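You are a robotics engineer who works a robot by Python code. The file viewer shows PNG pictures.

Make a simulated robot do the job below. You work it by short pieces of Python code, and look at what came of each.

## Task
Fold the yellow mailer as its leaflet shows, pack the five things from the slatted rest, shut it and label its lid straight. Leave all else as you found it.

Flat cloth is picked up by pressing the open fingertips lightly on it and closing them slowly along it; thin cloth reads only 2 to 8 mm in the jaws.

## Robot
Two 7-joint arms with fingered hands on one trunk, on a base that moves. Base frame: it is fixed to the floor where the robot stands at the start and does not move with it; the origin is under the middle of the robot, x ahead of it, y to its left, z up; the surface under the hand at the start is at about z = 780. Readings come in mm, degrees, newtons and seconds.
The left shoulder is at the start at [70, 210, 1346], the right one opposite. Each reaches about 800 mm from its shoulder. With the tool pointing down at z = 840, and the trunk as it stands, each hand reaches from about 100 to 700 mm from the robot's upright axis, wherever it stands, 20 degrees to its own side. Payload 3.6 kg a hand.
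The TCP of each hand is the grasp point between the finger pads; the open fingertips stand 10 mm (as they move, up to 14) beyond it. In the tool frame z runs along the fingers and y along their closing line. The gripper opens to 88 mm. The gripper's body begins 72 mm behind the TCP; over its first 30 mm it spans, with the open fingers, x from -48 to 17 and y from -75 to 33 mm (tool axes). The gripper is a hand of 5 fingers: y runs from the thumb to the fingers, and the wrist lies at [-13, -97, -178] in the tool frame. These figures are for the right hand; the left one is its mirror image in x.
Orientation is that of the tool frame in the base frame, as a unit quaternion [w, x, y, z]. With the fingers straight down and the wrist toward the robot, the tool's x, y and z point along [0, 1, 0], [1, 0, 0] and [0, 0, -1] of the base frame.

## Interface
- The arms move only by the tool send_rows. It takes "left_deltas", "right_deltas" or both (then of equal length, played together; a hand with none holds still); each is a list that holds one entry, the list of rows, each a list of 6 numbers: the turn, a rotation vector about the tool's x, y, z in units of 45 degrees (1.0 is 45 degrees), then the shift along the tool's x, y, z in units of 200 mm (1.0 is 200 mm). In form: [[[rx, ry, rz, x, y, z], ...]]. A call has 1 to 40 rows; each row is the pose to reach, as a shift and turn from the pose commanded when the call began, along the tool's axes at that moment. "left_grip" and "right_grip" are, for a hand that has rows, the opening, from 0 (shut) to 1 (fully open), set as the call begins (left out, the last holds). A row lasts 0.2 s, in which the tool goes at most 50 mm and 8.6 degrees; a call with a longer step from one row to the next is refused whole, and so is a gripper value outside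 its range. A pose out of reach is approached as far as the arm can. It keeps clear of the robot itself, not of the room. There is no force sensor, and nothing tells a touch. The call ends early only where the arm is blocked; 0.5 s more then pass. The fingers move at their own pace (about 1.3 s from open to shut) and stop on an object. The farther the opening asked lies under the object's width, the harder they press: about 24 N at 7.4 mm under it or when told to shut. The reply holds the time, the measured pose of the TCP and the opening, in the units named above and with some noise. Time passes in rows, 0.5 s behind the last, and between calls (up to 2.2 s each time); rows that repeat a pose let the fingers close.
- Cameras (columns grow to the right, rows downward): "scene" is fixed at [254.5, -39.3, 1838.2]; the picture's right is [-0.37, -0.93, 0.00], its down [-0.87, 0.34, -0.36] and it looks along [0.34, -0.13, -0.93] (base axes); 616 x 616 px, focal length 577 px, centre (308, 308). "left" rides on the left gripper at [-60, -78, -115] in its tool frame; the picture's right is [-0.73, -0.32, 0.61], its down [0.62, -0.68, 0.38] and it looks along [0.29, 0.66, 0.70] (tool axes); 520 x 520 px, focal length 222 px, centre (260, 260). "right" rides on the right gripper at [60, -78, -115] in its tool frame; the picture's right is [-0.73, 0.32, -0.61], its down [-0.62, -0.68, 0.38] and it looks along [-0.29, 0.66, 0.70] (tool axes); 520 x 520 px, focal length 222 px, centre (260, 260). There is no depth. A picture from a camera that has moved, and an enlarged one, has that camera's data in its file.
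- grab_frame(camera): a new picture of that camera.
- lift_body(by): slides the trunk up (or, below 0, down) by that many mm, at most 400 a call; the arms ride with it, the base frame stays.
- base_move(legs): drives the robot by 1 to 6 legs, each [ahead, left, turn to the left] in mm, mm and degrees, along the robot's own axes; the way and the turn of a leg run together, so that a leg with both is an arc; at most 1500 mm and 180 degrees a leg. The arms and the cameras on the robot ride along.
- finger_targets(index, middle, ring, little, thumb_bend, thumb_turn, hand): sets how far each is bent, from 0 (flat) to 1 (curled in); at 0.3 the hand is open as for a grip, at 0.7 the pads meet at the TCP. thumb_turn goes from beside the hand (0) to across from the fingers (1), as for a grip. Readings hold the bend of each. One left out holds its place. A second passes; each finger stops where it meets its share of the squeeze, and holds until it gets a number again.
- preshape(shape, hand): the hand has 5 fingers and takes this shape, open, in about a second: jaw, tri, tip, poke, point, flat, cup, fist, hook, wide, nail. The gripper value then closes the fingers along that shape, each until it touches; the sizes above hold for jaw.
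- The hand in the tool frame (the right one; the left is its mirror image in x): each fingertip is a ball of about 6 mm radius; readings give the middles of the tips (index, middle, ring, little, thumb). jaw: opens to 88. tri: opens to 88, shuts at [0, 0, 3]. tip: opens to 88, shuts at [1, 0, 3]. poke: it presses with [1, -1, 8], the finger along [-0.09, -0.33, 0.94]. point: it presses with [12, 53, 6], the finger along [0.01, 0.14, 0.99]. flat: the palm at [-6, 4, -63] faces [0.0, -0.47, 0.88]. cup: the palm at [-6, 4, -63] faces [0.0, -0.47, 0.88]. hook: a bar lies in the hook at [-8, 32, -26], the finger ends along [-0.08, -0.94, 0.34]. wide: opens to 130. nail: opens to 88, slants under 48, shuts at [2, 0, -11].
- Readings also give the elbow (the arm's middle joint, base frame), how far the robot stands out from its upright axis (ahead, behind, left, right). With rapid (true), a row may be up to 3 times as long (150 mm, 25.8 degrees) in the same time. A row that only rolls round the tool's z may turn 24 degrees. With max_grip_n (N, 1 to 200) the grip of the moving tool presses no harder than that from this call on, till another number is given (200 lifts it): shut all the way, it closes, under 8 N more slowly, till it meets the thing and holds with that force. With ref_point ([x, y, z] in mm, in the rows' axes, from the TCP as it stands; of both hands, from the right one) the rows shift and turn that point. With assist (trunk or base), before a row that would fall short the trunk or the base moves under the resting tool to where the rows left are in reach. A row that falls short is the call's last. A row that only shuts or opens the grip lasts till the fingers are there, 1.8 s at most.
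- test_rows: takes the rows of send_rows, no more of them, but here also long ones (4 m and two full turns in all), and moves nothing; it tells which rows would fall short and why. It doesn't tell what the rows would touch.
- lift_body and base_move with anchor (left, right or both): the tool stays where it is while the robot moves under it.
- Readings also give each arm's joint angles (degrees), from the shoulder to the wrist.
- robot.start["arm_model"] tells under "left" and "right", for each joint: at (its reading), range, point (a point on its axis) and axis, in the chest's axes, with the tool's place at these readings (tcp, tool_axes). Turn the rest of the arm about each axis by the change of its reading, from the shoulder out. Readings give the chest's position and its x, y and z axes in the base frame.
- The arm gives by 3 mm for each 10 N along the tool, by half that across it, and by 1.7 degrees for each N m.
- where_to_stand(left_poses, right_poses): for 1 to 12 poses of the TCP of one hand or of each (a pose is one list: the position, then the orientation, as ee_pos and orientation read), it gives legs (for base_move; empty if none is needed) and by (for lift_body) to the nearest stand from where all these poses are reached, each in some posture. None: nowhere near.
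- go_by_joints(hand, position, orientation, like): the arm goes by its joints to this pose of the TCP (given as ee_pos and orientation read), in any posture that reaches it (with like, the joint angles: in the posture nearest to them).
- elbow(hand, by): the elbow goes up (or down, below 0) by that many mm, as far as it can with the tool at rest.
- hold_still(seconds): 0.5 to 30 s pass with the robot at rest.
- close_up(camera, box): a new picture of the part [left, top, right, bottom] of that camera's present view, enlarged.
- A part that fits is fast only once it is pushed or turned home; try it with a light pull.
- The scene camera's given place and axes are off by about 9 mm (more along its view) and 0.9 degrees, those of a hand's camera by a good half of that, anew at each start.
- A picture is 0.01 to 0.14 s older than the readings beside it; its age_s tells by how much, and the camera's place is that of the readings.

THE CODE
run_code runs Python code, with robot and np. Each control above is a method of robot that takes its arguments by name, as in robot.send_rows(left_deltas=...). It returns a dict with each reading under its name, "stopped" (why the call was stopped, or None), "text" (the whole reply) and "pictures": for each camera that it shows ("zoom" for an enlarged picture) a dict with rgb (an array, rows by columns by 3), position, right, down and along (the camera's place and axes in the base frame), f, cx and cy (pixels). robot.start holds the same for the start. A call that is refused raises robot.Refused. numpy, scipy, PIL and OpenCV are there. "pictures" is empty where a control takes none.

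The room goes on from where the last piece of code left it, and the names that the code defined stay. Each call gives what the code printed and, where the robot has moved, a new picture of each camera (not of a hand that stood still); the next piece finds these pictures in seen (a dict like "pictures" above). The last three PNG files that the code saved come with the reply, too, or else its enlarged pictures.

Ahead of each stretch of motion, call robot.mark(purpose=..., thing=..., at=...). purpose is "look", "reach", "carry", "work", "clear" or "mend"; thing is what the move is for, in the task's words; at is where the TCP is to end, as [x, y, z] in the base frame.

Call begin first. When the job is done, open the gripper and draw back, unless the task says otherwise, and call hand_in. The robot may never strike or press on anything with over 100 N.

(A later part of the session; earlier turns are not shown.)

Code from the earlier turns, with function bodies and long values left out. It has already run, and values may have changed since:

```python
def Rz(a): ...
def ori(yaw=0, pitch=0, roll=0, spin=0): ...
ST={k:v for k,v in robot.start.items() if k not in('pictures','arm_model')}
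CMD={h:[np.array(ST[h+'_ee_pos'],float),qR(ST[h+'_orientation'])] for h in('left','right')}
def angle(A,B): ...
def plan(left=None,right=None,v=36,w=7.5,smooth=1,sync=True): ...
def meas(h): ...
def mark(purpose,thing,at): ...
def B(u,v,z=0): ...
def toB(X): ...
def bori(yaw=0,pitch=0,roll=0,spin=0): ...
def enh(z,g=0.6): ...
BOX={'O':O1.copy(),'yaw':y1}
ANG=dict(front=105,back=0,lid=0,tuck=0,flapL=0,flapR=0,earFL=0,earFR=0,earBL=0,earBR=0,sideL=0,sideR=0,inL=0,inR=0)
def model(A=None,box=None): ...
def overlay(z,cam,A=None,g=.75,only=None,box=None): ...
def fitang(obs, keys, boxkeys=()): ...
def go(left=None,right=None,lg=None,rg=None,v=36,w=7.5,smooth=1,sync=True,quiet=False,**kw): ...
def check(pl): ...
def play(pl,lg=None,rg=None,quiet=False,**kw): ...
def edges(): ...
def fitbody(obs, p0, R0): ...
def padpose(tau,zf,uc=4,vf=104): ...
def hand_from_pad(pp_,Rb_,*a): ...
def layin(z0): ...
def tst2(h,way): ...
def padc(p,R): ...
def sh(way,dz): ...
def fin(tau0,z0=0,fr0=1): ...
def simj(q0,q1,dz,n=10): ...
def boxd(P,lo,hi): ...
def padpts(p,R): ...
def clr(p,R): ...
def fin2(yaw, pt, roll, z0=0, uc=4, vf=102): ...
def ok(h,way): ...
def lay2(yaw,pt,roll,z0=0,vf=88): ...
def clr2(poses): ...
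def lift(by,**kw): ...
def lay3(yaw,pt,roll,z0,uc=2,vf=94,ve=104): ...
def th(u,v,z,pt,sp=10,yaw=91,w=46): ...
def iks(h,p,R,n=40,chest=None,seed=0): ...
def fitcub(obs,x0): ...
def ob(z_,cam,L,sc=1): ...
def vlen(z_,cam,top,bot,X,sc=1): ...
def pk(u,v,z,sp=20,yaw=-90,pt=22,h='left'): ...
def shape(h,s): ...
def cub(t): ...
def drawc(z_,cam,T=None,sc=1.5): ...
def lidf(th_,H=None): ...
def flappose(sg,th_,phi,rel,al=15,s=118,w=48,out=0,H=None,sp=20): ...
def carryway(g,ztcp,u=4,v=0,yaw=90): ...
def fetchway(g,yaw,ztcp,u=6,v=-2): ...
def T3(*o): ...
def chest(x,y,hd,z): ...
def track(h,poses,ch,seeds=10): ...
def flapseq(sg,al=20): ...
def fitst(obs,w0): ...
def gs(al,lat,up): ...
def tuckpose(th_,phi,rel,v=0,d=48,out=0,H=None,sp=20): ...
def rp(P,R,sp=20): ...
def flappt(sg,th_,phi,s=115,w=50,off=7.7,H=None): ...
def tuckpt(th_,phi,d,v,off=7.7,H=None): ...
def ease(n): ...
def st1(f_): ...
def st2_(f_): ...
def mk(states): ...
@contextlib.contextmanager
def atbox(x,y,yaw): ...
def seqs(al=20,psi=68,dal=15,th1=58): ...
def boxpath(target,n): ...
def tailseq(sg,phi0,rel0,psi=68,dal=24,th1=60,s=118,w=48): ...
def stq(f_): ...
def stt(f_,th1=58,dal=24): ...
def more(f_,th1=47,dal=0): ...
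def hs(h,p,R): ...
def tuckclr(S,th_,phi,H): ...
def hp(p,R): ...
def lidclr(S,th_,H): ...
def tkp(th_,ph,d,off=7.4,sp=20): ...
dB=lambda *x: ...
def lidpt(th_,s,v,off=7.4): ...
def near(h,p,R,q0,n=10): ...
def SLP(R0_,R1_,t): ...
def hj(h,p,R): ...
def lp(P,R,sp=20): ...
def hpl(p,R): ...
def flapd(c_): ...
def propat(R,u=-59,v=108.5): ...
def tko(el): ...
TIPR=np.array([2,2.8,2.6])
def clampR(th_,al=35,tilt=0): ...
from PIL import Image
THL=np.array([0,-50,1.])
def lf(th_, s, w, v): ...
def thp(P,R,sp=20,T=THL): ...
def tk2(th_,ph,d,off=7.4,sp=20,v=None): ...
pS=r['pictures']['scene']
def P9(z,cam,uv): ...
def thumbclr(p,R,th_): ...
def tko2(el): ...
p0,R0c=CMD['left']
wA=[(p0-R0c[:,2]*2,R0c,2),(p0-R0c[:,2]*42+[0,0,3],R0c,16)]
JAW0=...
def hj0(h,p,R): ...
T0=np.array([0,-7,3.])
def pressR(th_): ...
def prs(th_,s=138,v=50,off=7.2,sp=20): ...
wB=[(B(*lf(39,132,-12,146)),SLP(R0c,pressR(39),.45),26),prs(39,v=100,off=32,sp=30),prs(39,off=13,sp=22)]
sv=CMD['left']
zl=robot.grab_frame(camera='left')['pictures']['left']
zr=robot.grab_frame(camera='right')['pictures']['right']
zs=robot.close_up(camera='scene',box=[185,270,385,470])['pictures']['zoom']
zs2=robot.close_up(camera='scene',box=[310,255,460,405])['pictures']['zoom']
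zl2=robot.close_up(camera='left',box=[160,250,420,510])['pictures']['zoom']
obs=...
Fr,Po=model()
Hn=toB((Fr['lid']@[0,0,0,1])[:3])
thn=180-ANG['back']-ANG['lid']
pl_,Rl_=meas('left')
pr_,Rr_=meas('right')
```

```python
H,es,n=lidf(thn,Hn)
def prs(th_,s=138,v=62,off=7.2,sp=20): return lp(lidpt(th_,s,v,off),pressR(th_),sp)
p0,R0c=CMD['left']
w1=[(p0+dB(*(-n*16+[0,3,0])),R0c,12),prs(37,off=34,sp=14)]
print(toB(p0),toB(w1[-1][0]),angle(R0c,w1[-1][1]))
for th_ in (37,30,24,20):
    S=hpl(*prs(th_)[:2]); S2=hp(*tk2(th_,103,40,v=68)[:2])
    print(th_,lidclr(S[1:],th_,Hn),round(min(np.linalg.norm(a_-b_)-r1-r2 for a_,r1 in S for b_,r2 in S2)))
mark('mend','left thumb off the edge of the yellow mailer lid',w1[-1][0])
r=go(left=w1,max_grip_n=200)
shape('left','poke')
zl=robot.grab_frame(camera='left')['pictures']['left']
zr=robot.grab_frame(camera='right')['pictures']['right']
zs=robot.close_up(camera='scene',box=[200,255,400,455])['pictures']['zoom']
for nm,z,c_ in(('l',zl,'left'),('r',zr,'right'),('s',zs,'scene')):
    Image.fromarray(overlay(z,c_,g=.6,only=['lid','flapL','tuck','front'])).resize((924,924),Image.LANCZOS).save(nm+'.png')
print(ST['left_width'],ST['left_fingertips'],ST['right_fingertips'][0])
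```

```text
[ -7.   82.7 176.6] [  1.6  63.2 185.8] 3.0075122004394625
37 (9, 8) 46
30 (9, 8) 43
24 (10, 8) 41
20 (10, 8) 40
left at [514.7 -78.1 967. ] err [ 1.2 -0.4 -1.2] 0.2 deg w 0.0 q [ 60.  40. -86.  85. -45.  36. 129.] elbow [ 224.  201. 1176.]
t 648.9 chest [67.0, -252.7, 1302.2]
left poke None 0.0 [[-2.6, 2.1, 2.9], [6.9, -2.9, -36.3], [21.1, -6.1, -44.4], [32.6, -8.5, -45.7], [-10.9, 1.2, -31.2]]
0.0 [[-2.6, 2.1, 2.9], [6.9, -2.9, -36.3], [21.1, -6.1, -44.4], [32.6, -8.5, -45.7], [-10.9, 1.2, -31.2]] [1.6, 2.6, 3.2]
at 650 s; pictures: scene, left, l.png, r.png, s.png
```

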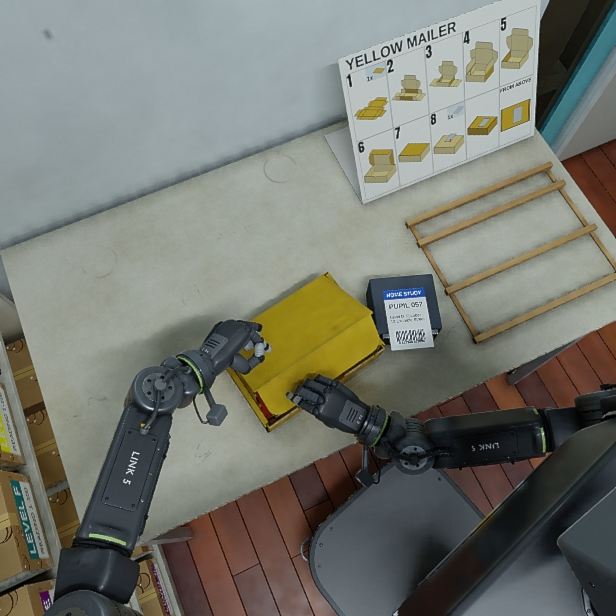

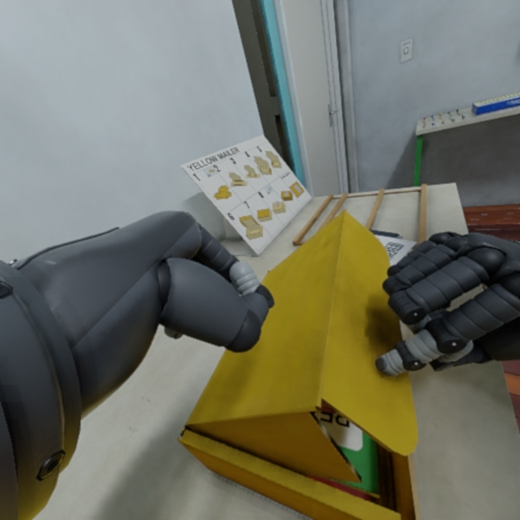

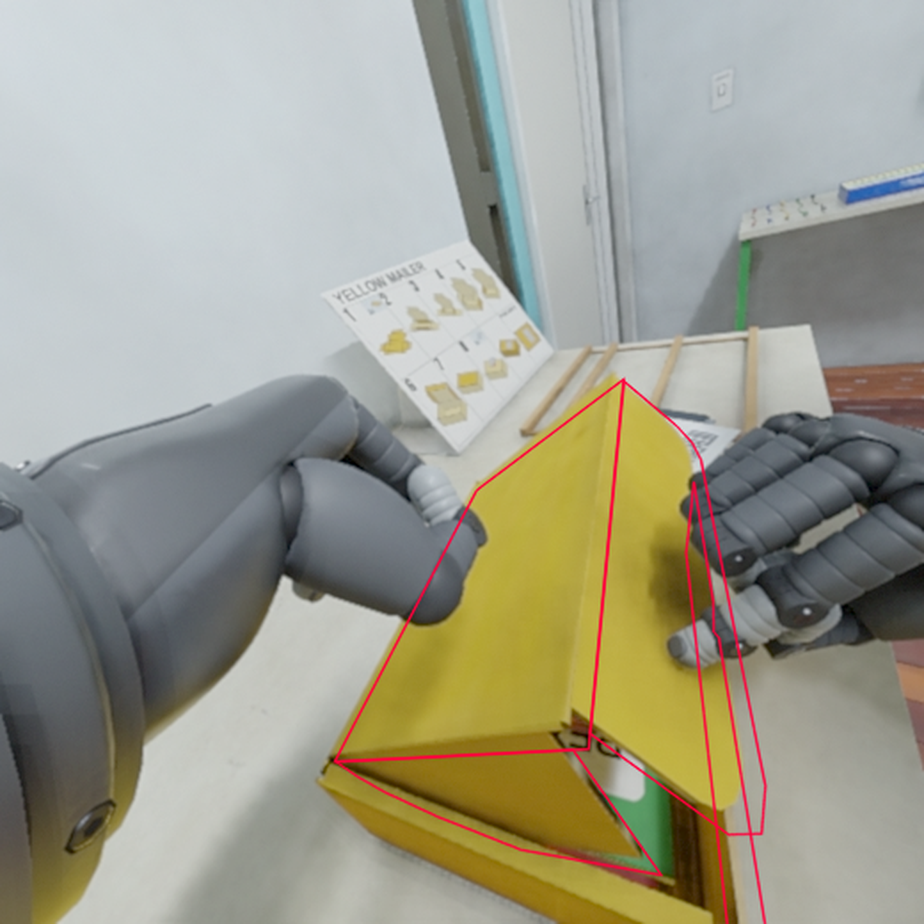

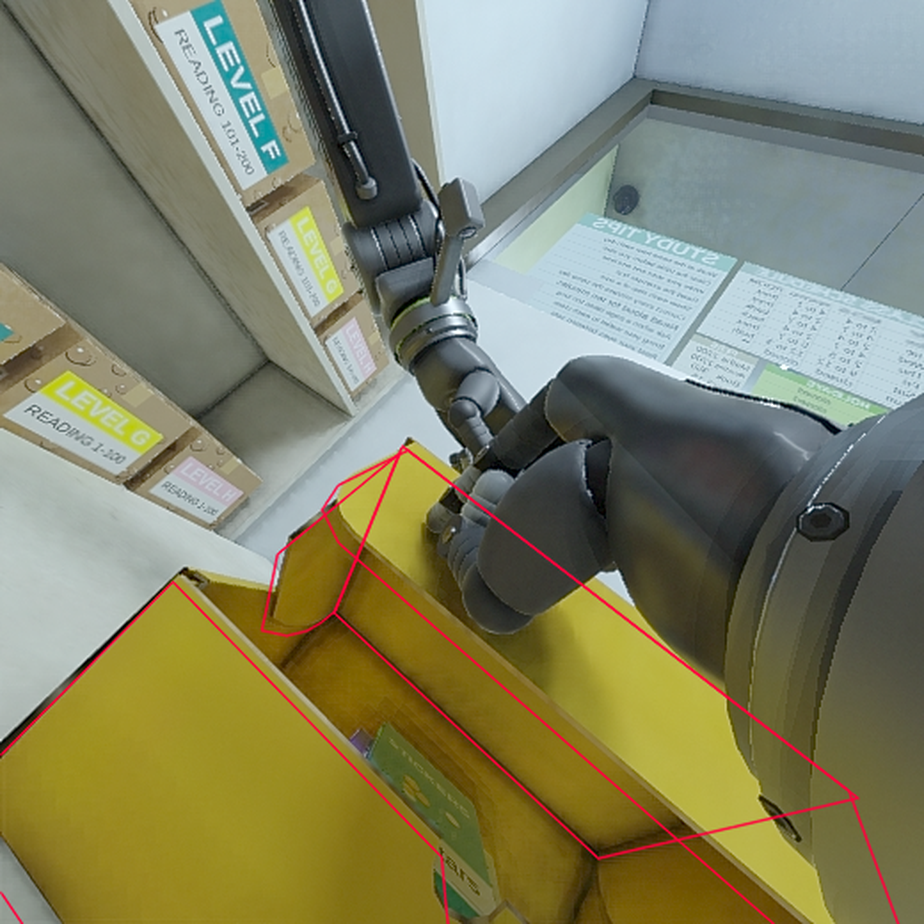

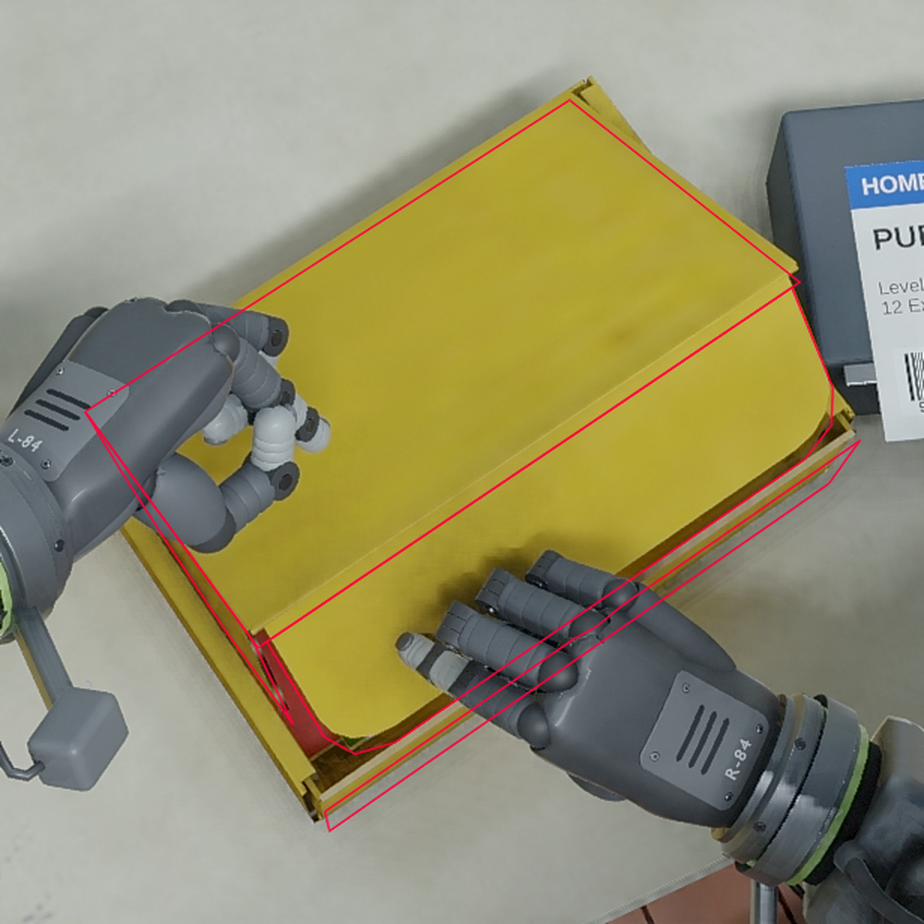

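```python
obs=[P9(zs,'scene',(797,266))+('lid',(165,-113.5)),P9(zs,'scene',(252,634))+('lid',(165,113.5)),P9(zs,'scene',(575,88))+('lid',(0,-113.5)),
P9(zl,'left',(564,724))+('lid',(165,113.5)),P9(zl,'left',(614,374))+('lid',(165,-113.5)),P9(zl,'left',(640,856))+('flapL',(66.5,-136)),P9(zl,'left',(332,758))+('lid',(0,113.5)),
P9(zr,'right',(180,572))+('front',(75.5,-122)),P9(zr,'right',(288,538))+('flapL',(66.5,-136)),P9(zr,'right',(408,440))+('lid',(165,113.5)),
P9(zs,'scene',(321,815))+('front',(75.5,-122)),P9(zs,'scene',(857,428))+('front',(75.5,122)),P9(zl,'left',(732,795))+('tuck',(68,90)),P9(zr,'right',(350,532))+('tuck',(68,90)),P9(zr,'right',(585,857))+('lid',(0,-113.5))]
ANG['back']=90
fitang(obs,['lid','tuck','flapL','front'],('x','y','yaw'))
Fr,Po=model()
Hn=toB((Fr['lid']@[0,0,0,1])[:3]); thn=180-ANG['back']-ANG['lid']; print(Hn,thn,toB(Po['front']))
pr_,Rr_=meas('right'); tip=toB(pr_+Rr_@ST['right_fingertips'][0]); print('right tip',tip)
T=tuckpt(thn,ANG['tuck'],0,0,0,Hn); et=tuckpt(thn,ANG['tuck'],1,0,0,Hn)-T; m_=tuckpt(thn,ANG['tuck'],0,0,1,Hn)-T
print('d',(tip-T)@et,'off',(tip-T)@m_)
Image.fromarray(overlay(zr,'right',g=.6,only=['lid','flapL','tuck','front'])).resize((924,924),Image.LANCZOS).save('r.png')
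```

```text
{'lid': 52.9, 'tuck': 90.3, 'flapL': 88.6, 'front': 84.0} {'O': array([ 530.5, -138. ,  782.4]), 'yaw': np.float64(12.46749383382787), 'tilt': 0, 'roll': 0} res [2.5 2.2 5.4 2.4 0.5 3.6 1.8 3.2 2.2 1.6 2.7 3.5 5.1 2.7 7. ]
[85. -0. 75.] 37.05045106398817 [[ -85.   122.     0. ]
 [ -92.9  122.    75.1]
 [ -92.9   11.    75.1]
 [ -91.8    0.    64.6]
 [ -92.9  -11.    75.1]
 [ -92.9 -122.    75.1]
 [ -85.  -122.     0. ]]
right tip [-78.7  67.6 145.2]
d 42.597890208521214 off 8.150660568670116
at 650 s; pictures: r.png
```

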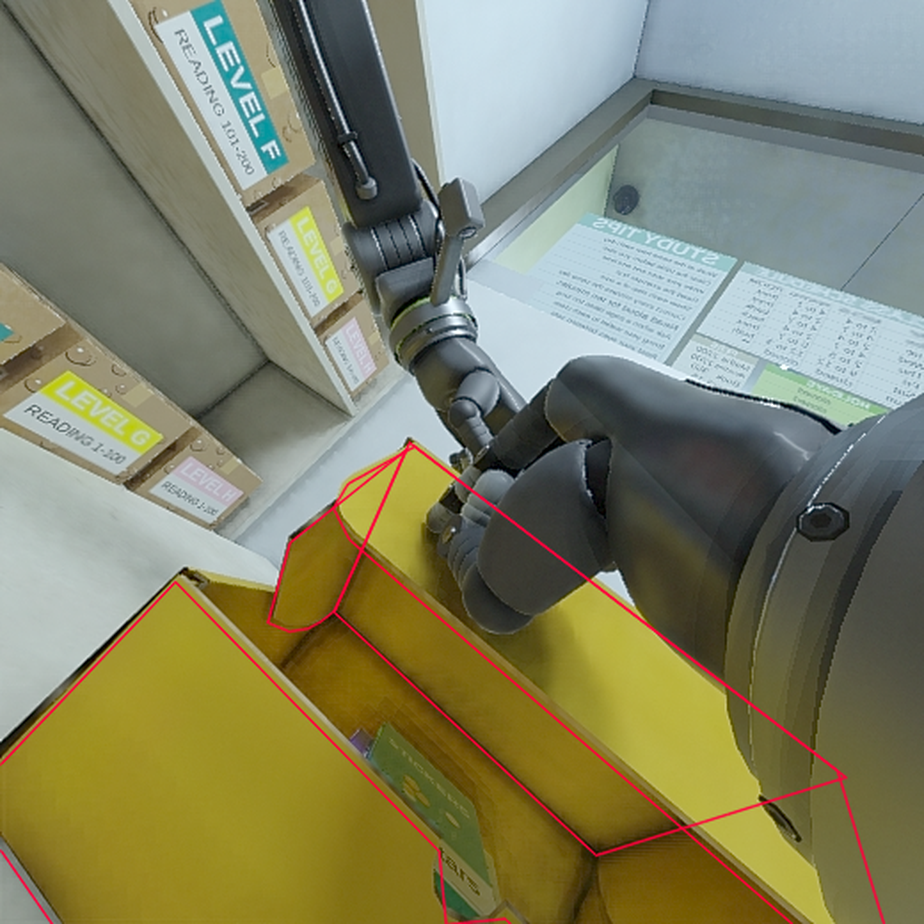

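```python
VT=67.6
p0,R0c=CMD['left']; pr0,Rr0=CMD['right']
pa,Ra,_=prs(37,s=140)
st=[{'left':(p0+(pa-p0)*t,SLP(R0c,Ra,t)),'right':(pr0,Rr0)} for t in(.3,.7,1.)]
q0,Q0,_=tk2(37,90.3,42.6,off=8.1)
dp=pr0-q0; print(dp,angle(Q0,Rr0))
N=6
for t in ease(N):
    th_=37-10*t; ph=90.3+11.7*t
    p,R,_=tk2(th_,ph,42.6,off=8.1-.7*t)
    st.append({'left':prs(th_,s=140)[:2],'right':(p+dp*(1-t),SLP(Rr0,R,min(1,t*1.0)) if t<1 else R)})
pl=mk(st); check(pl)
mark('work','yellow mailer lid: shut it, tuck flap inside the front wall',st[-1]['left'][0])
r=play(pl)
thn=27; ANG['lid']=180-ANG['back']-thn; ANG['tuck']=102
zl=robot.grab_frame(camera='left')['pictures']['left']
zr=robot.grab_frame(camera='right')['pictures']['right']
zs=robot.close_up(camera='scene',box=[200,255,400,455])['pictures']['zoom']
for nm,z,c_ in(('l',zl,'left'),('r',zr,'right'),('s',zs,'scene')):
    Image.fromarray(overlay(z,c_,g=.6,only=['lid','flapL','tuck','front'])).resize((924,924),Image.LANCZOS).save(nm+'.png')
```

```text
[-0.9  1.2  1. ] 2.815421837494301
left at [483.8 -84.  930. ] err [-0.2 -0.5  1.5] 0.2 deg w 0.0 q [ 51.  43. -84.  91. -47.  28. 118.] elbow [ 191.  205. 1150.]
right at [436.3 -94.2 892.2] err [-0.1 -1.   0.5] 0.4 deg w 0.0 q [  -1.   17.  -60.   84. -125.  -49.  129.] elbow [ 226. -488. 1000.]
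t 653.1 chest [66.8, -252.6, 1302.2]
at 653 s; pictures: scene, right, left, l.png, r.png, s.png
```

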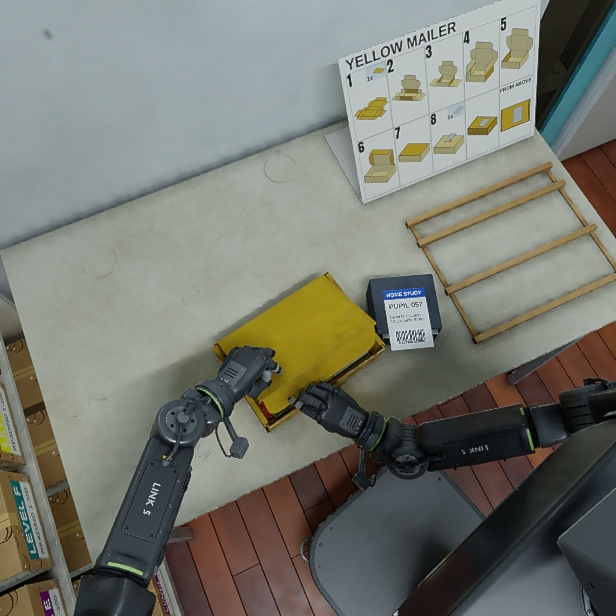

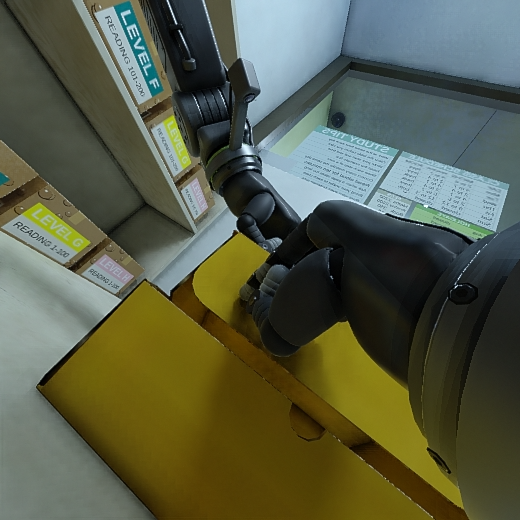

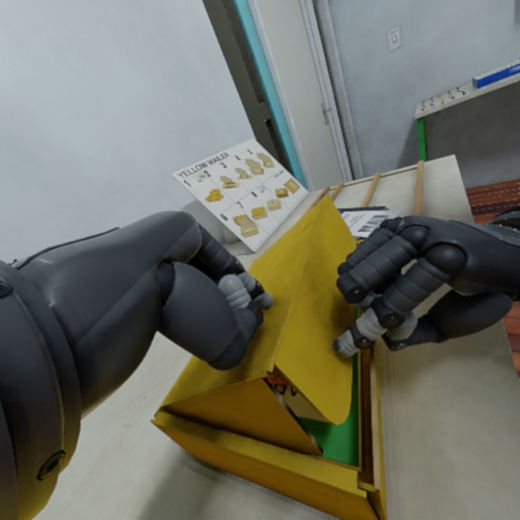

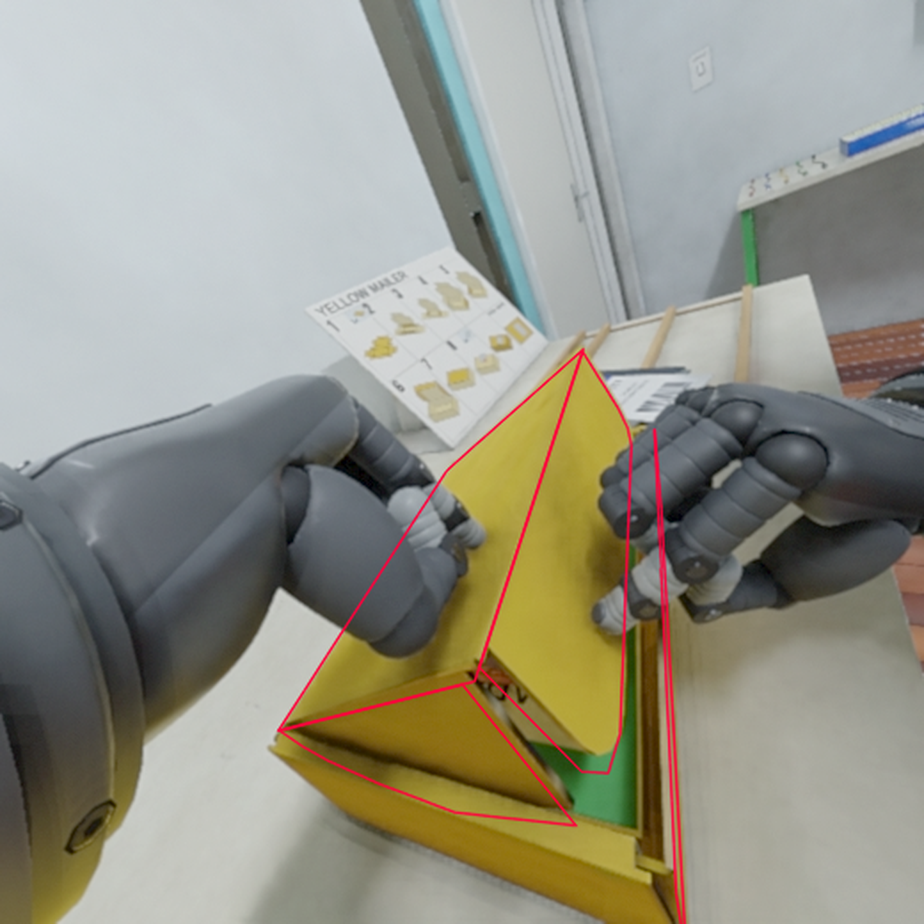

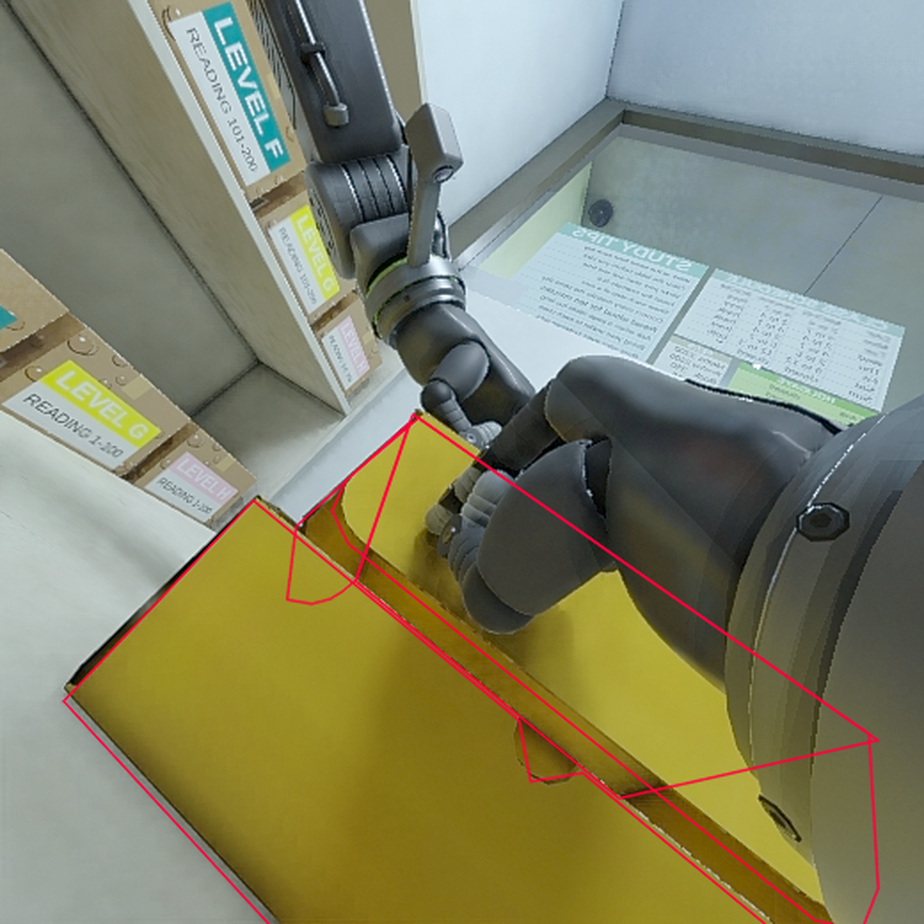

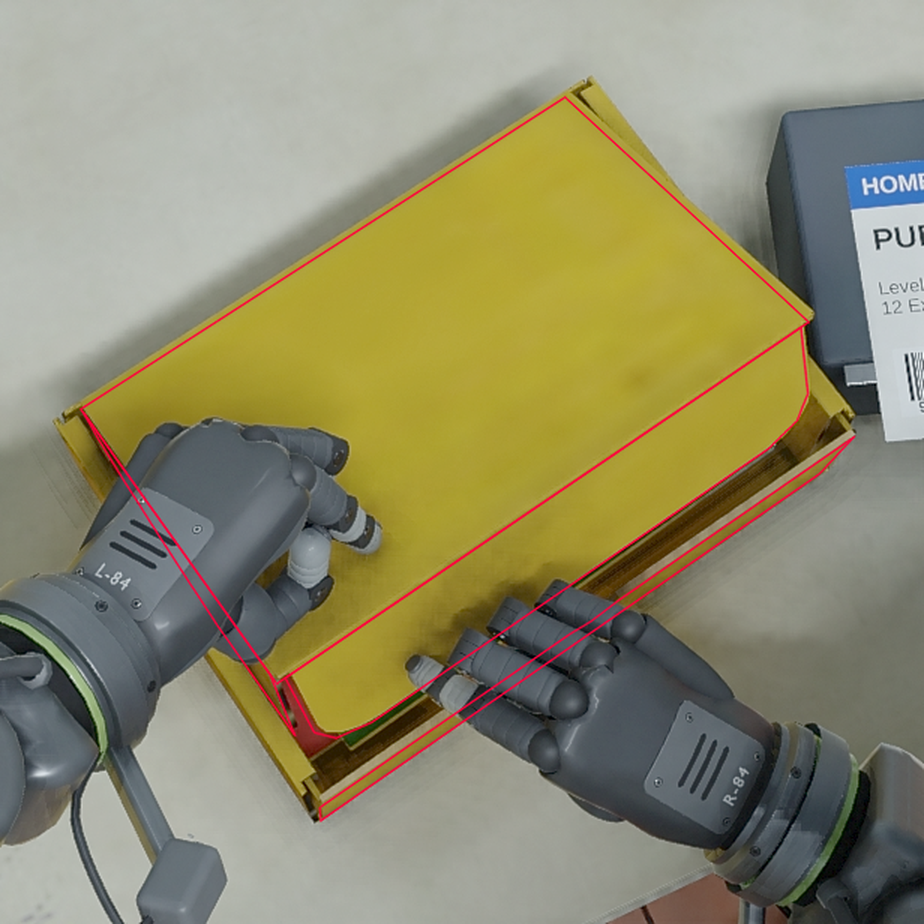

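```python
LN=np.array([456,-321.5,857.]); ly=-16
ex=Rz(ly)@[1,0,0]
Pg=LN+ex*12
Pp=B(-44,0,76+18)
for rel in (0,15,30,45):
    for pt in (50,60,70):
        Rg=ori(ly+rel,pt); Rp=bori(rel,pt-8)
        way=[(Pg-Rg[:,2]*0-(Rz(ly+rel)@[45,0,0]),Rg),(Pg,Rg),(Pg+[-10,0,35],Rg),(Pp+[0,0,20],Rp),(Pp,Rp)]
        b_=track('right',way,None,seeds=12)
        print(rel,pt,None if b_ is None else (round(b_[1]),round(b_[2],1),b_[4][1].round(0),b_[4][-1].round(0)),ok('right',[(CMD['right'][0]+[-40,-20,20],CMD['right'][1])]+way))
Image.fromarray(pS['rgb'][:50,:50]).save('s.png')
```

```text
0 50 (16, np.float64(0.0), array([ -27.,    3.,  -25.,   97., -106.,  -61.,  110.]), array([-18.,  -4., -31.,  97., -93., -35.,  86.])) OK
0 60 (15, np.float64(0.0), array([ -27.,   -5.,  -16.,   88., -129.,  -61.,  126.]), array([ -19.,   -6.,  -28.,   90., -122.,  -37.,  112.])) OK
0 70 (5, np.float64(0.0), array([ -23.,   -5.,  -16.,   77., -138.,  -72.,  135.]), array([ -14.,   -2.,  -33.,   80., -131.,  -50.,  126.])) OK
15 50 (16, np.float64(0.0), array([-24.,  22., -36., 102., -97., -61., 112.]), array([-10.,  14., -42., 101., -75., -34.,  84.])) OK
15 60 (23, np.float64(0.0), array([ -30.,    7.,  -20.,   92., -129.,  -54.,  132.]), array([ -18.,    4.,  -29.,   94., -124.,  -24.,  121.])) OK
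15 70 (12, np.float64(0.0), array([-28.,  -7.,  -5.,  82.,  19.,  58., -24.]), array([-18.,  -3., -22.,  85.,  16.,  33., -25.])) OK
30 50 (18, np.float64(0.0), array([ -35.,   13.,  -14.,  103., -128.,  -30.,  135.]), array([ -20.,   -1.,  -16.,  103., -124.,   10.,  117.])) OK
30 60 (24, np.float64(0.0), array([ -27.,   24.,  -30.,   94., -123.,  -53.,  138.]), array([  -9.,   21.,  -40.,   96., -117.,  -21.,  130.])) OK
30 70 (11, np.float64(0.0), array([ -21.,   24.,  -36.,   84., -129.,  -67.,  145.]), array([   0.,   25.,  -55.,   87., -122.,  -41.,  142.])) OK
45 50 (32, np.float64(0.0), array([ -25.,   39.,  -34.,  103., -113.,  -39.,  137.]), array([ -10.,   20.,  -28.,  101., -101.,   10.,  112.])) OK
45 60 (17, np.float64(0.0), array([-32.,  -6.,  12.,  94., -36.,  43.,  32.]), array([-13.,  12., -21.,  94., -51.,  21.,  56.])) OK
45 70 (17, np.float64(0.0), array([-28.,  -6.,  13.,  83., -29.,  58.,  25.]), array([-13.,   5., -13.,  84., -43.,  38.,  42.])) OK
at 653 s; pictures: scene, s.png
```

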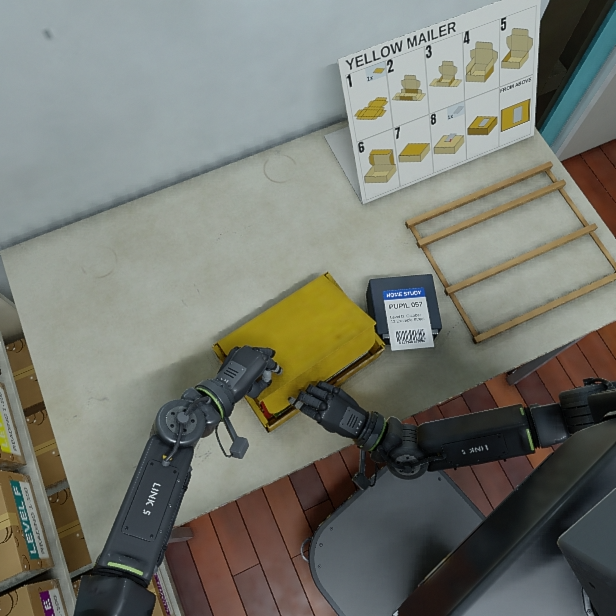

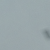

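```python
st=[]
for th_ in (25.5,23,20.5):
    st.append({'left':prs(th_,s=140)[:2],'right':tk2(th_,102,42.6)[:2]})
Rq=st[-1]['right'][1]; Re=bori(28,63,-8)
for th_,P_,t in ((18.5,(-94,67,98),.05),(16,(-110,58,104),.25),(13,(-126,38,108),.55),(10.5,(-136,14,110),.85),(9,(-139,2,110),1)):
    st.append({'left':prs(th_,s=140)[:2],'right':rp(P_,SLP(Rq,Re,t))[:2]})
for s_ in st:
    S=hp(*s_['right']); print(toB(s_['right'][0]),min((round(boxd(c_[None],(-93,-125,0),(86,125,76))-r_),i) for i,(c_,r_) in enumerate(S)),S[-1][0])
pl=mk(st); check(pl)
mark('work','yellow mailer lid: shut it, tuck flap inside the front wall',st[-1]['left'][0])
r=play(pl)
thn=9.5; ANG['lid']=180-ANG['back']-thn; ANG['tuck']=90
zl=robot.grab_frame(camera='left')['pictures']['left']
zr=robot.grab_frame(camera='right')['pictures']['right']
zs=robot.close_up(camera='scene',box=[200,255,400,455])['pictures']['zoom']
for nm,z,c_ in(('l',zl,'left'),('r',zr,'right'),('s',zs,'scene')):
    Image.fromarray(overlay(z,c_,g=.6,only=['lid','front'])).resize((924,924),Image.LANCZOS).save(nm+'.png')
print(ST['left_fingertips'][0])
```

```text
[-83.1  64.1 104.9] (19, 0) [-229.9   51.7   70.2]
[-84.4  64.1  97.6] (12, 0) [-231.1   52.9   62.1]
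[-85.3  64.1  90.3] (5, 0) [-231.9   54.1   53.9]
[-96.1  63.5  96.6] (12, 0) [-243.    54.3   60.9]
[-112.2   54.6  102.6] (25, 0) [-259.9   48.5   69.9]
[-128.4   34.7  106.7] (39, 0) [-277.1   33.3   78.4]
[-138.5   10.7  108.8] (49, 0) [-288.    14.2   84.9]
[-141.6   -1.2  108.8] (52, 0) [-291.3    4.6   87.2]
left at [468.2 -87.8 888.4] err [-0.2 -0.8  0.2] 0.3 deg w 0.0 q [ 36.  43. -74.  91. -47.  24.  95.] elbow [ 151.  191. 1109.]
right at [ 393.5 -170.8  891.7] err [ 1.  -1.1  0.5] 0.2 deg w 0.0 q [ -15.   24.  -56.   97. -122.  -52.  123.] elbow [ 171. -545. 1016.]
t 655.4 chest [65.6, -253.2, 1302.4]
[-1.8, 0.5, 3.4]
at 655 s; pictures: scene, right, left, l.png, r.png, s.png
```

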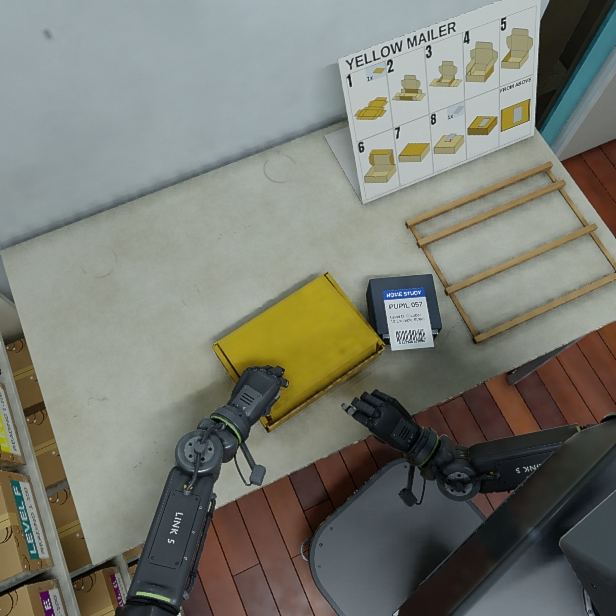

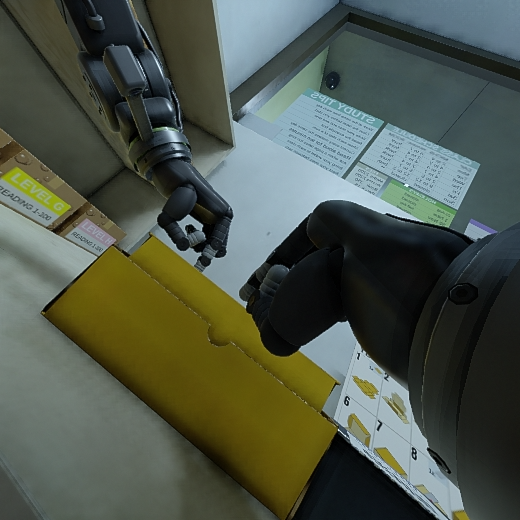

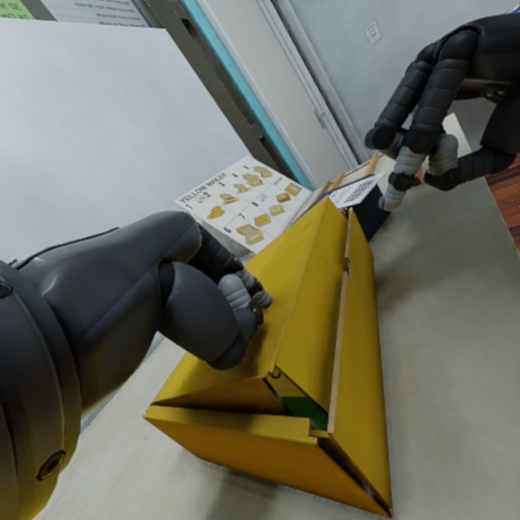

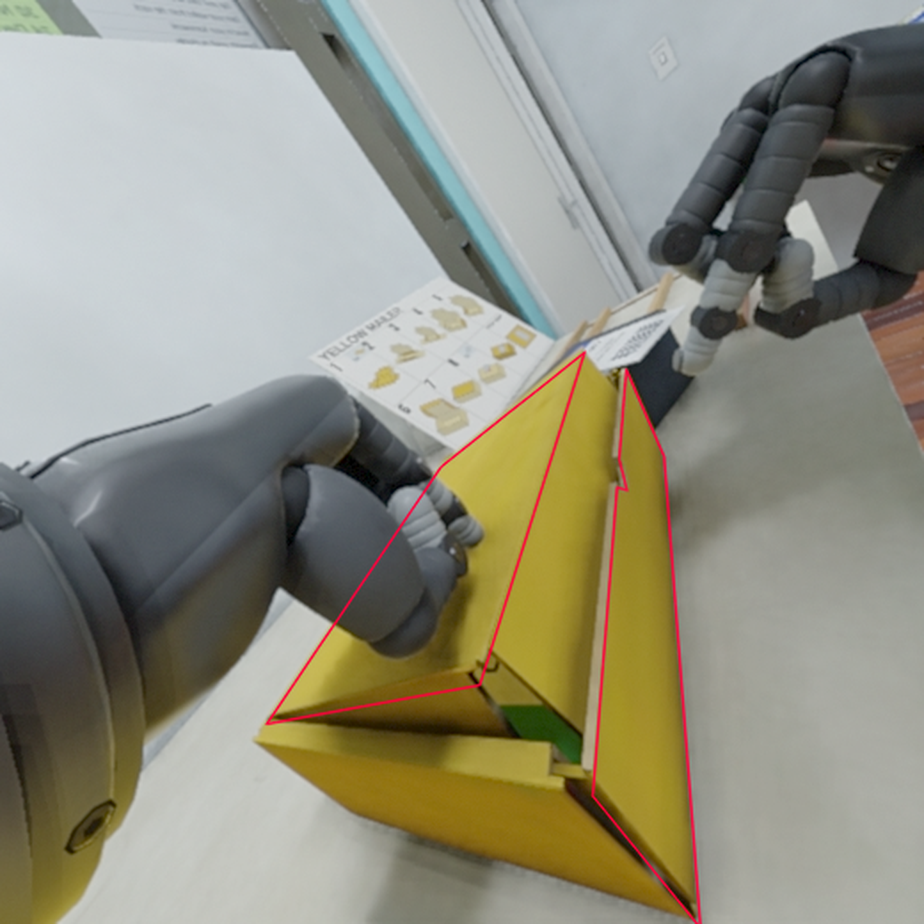

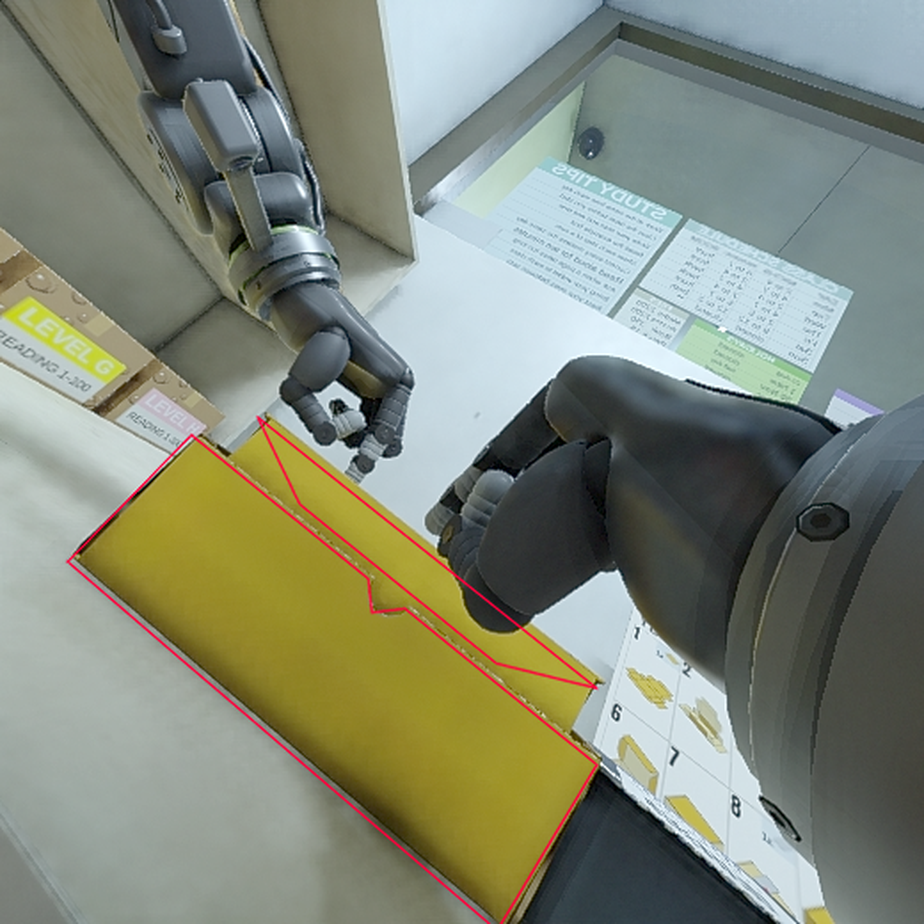

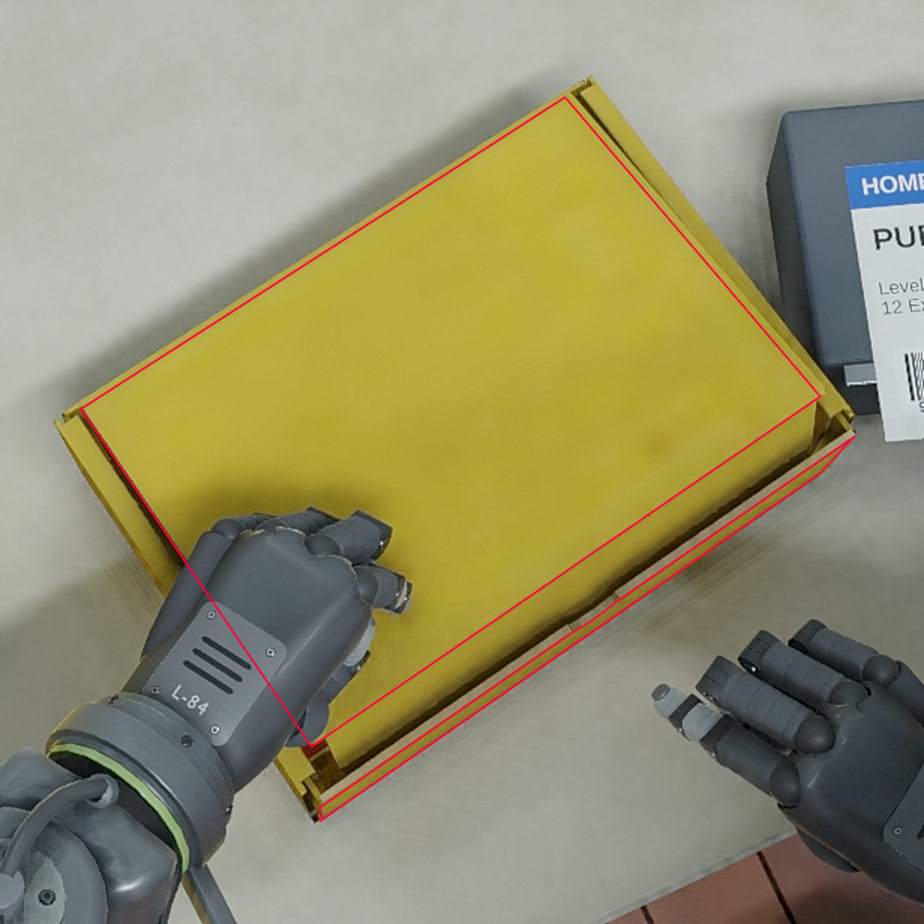

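```python
REL,PT=12,62
Rg=ori(ly+REL,PT)
Ppre=LN+Rz(ly+REL)@[-52,0,6]
pl=plan(left=[prs(4,s=140,sp=5),prs(0,s=140,sp=4)],right=[((CMD['right'][0]+Ppre)/2+[-6,0,8],SLP(CMD['right'][1],Rg,.5),32),(Ppre,Rg,30)],sync=True)
check(pl); print(len(pl['left']))
mark('work','yellow mailer lid: press it home',pl['left'][-1][0])
r=play(pl)
thn=0; ANG['lid']=180-ANG['back']-thn; ANG['tuck']=88
zl=robot.grab_frame(camera='left')['pictures']['left']
zr=robot.grab_frame(camera='right')['pictures']['right']
zs=robot.close_up(camera='scene',box=[200,255,400,455])['pictures']['zoom']
for nm,z,c_ in(('l',zl,'left'),('r',zr,'right'),('s',zs,'scene')):
    Image.fromarray(enh(z,.6)).resize((924,924),Image.LANCZOS).save(nm+'.png')
pl_,Rl_=meas('left'); print(ST['left_fingertips'][0],toB(pl_+Rl_@ST['left_fingertips'][0]))
```

```text
7
left at [462.7 -88.2 867.9] err [-2.6 -0.6  1.2] 0.1 deg w 0.0 q [ 28.  40. -66.  88. -46.  25.  81.] elbow [ 131.  175. 1084.]
right at [ 405.8 -317.6  859.8] err [ 1.7  0.3 -3.2] 0.2 deg w 0.0 q [ -32.   11.  -33.   92. -124.  -70.  127.] elbow [  80. -519. 1032.]
t 658.3 chest [64.8, -253.8, 1300.9]
[-2.6, -0.1, 1.4] [-57.7  61.6  84.3]
at 658 s; pictures: scene, right, left, l.png, r.png, s.png
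```

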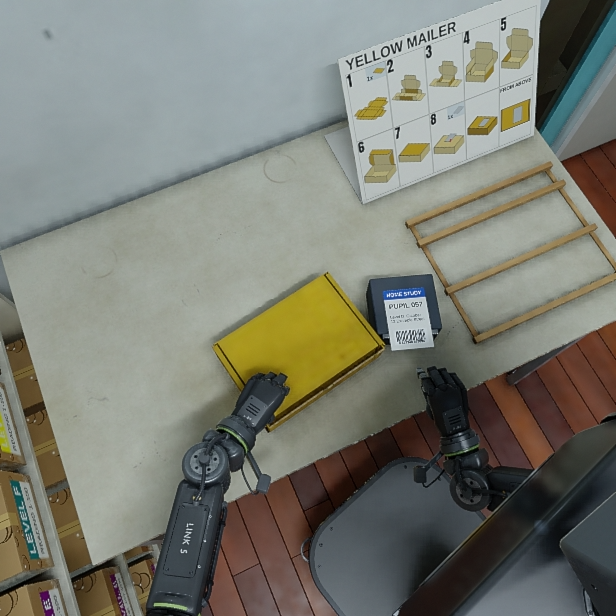

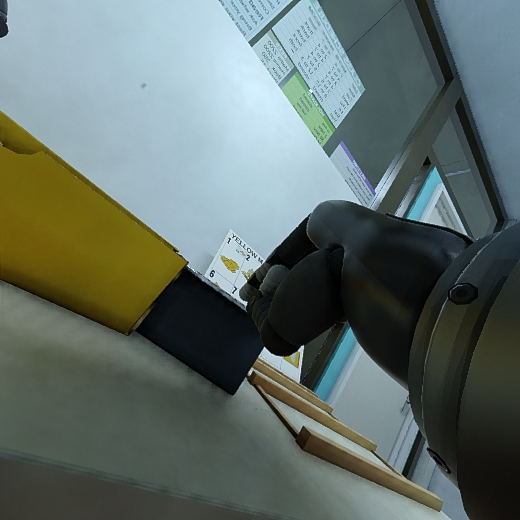

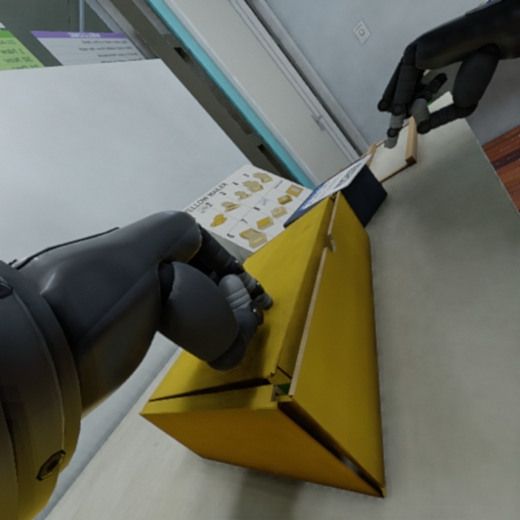

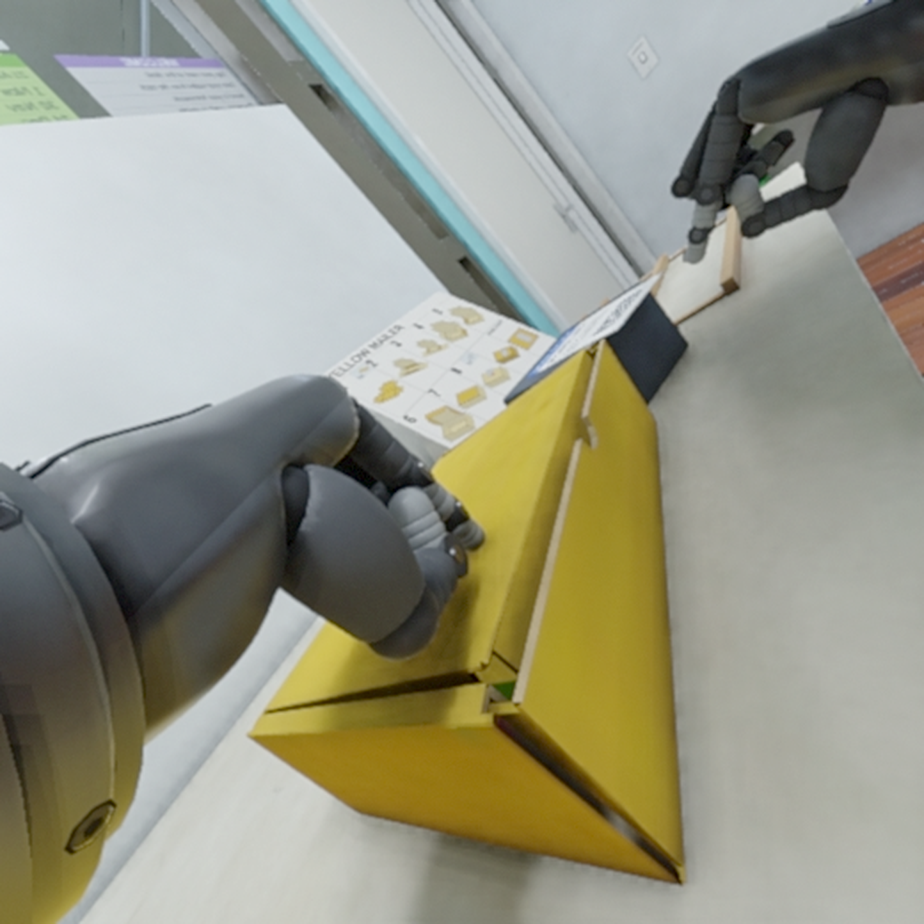

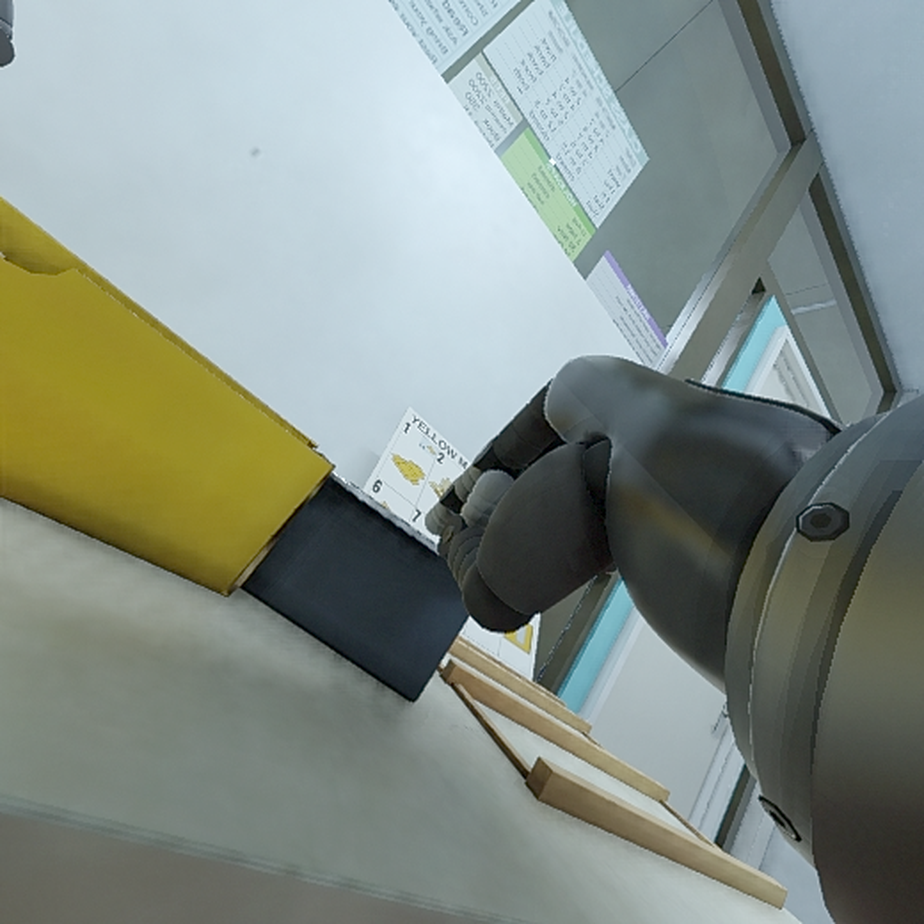

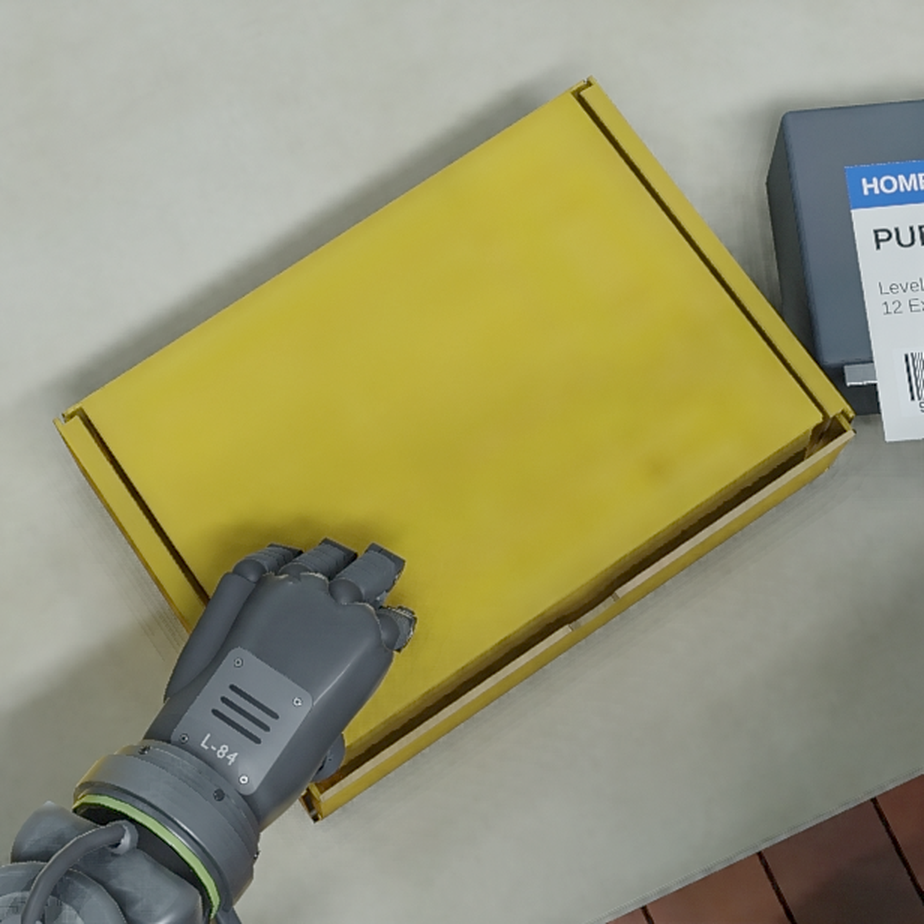

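```python
zl2=robot.close_up(camera='left',box=[225,330,345,450])['pictures']['zoom']
zl3=robot.close_up(camera='left',box=[290,150,400,260])['pictures']['zoom']
zr2=robot.close_up(camera='right',box=[110,200,260,350])['pictures']['zoom']
for nm,z,c_ in(('l',zl2,'left'),('r',zr2,'right'),('s',zl3,'left')):
    Image.fromarray(enh(z,.55)).resize((924,924),Image.LANCZOS).save(nm+'.png')
```

```text
at 658 s; pictures: l.png, r.png, s.png
```

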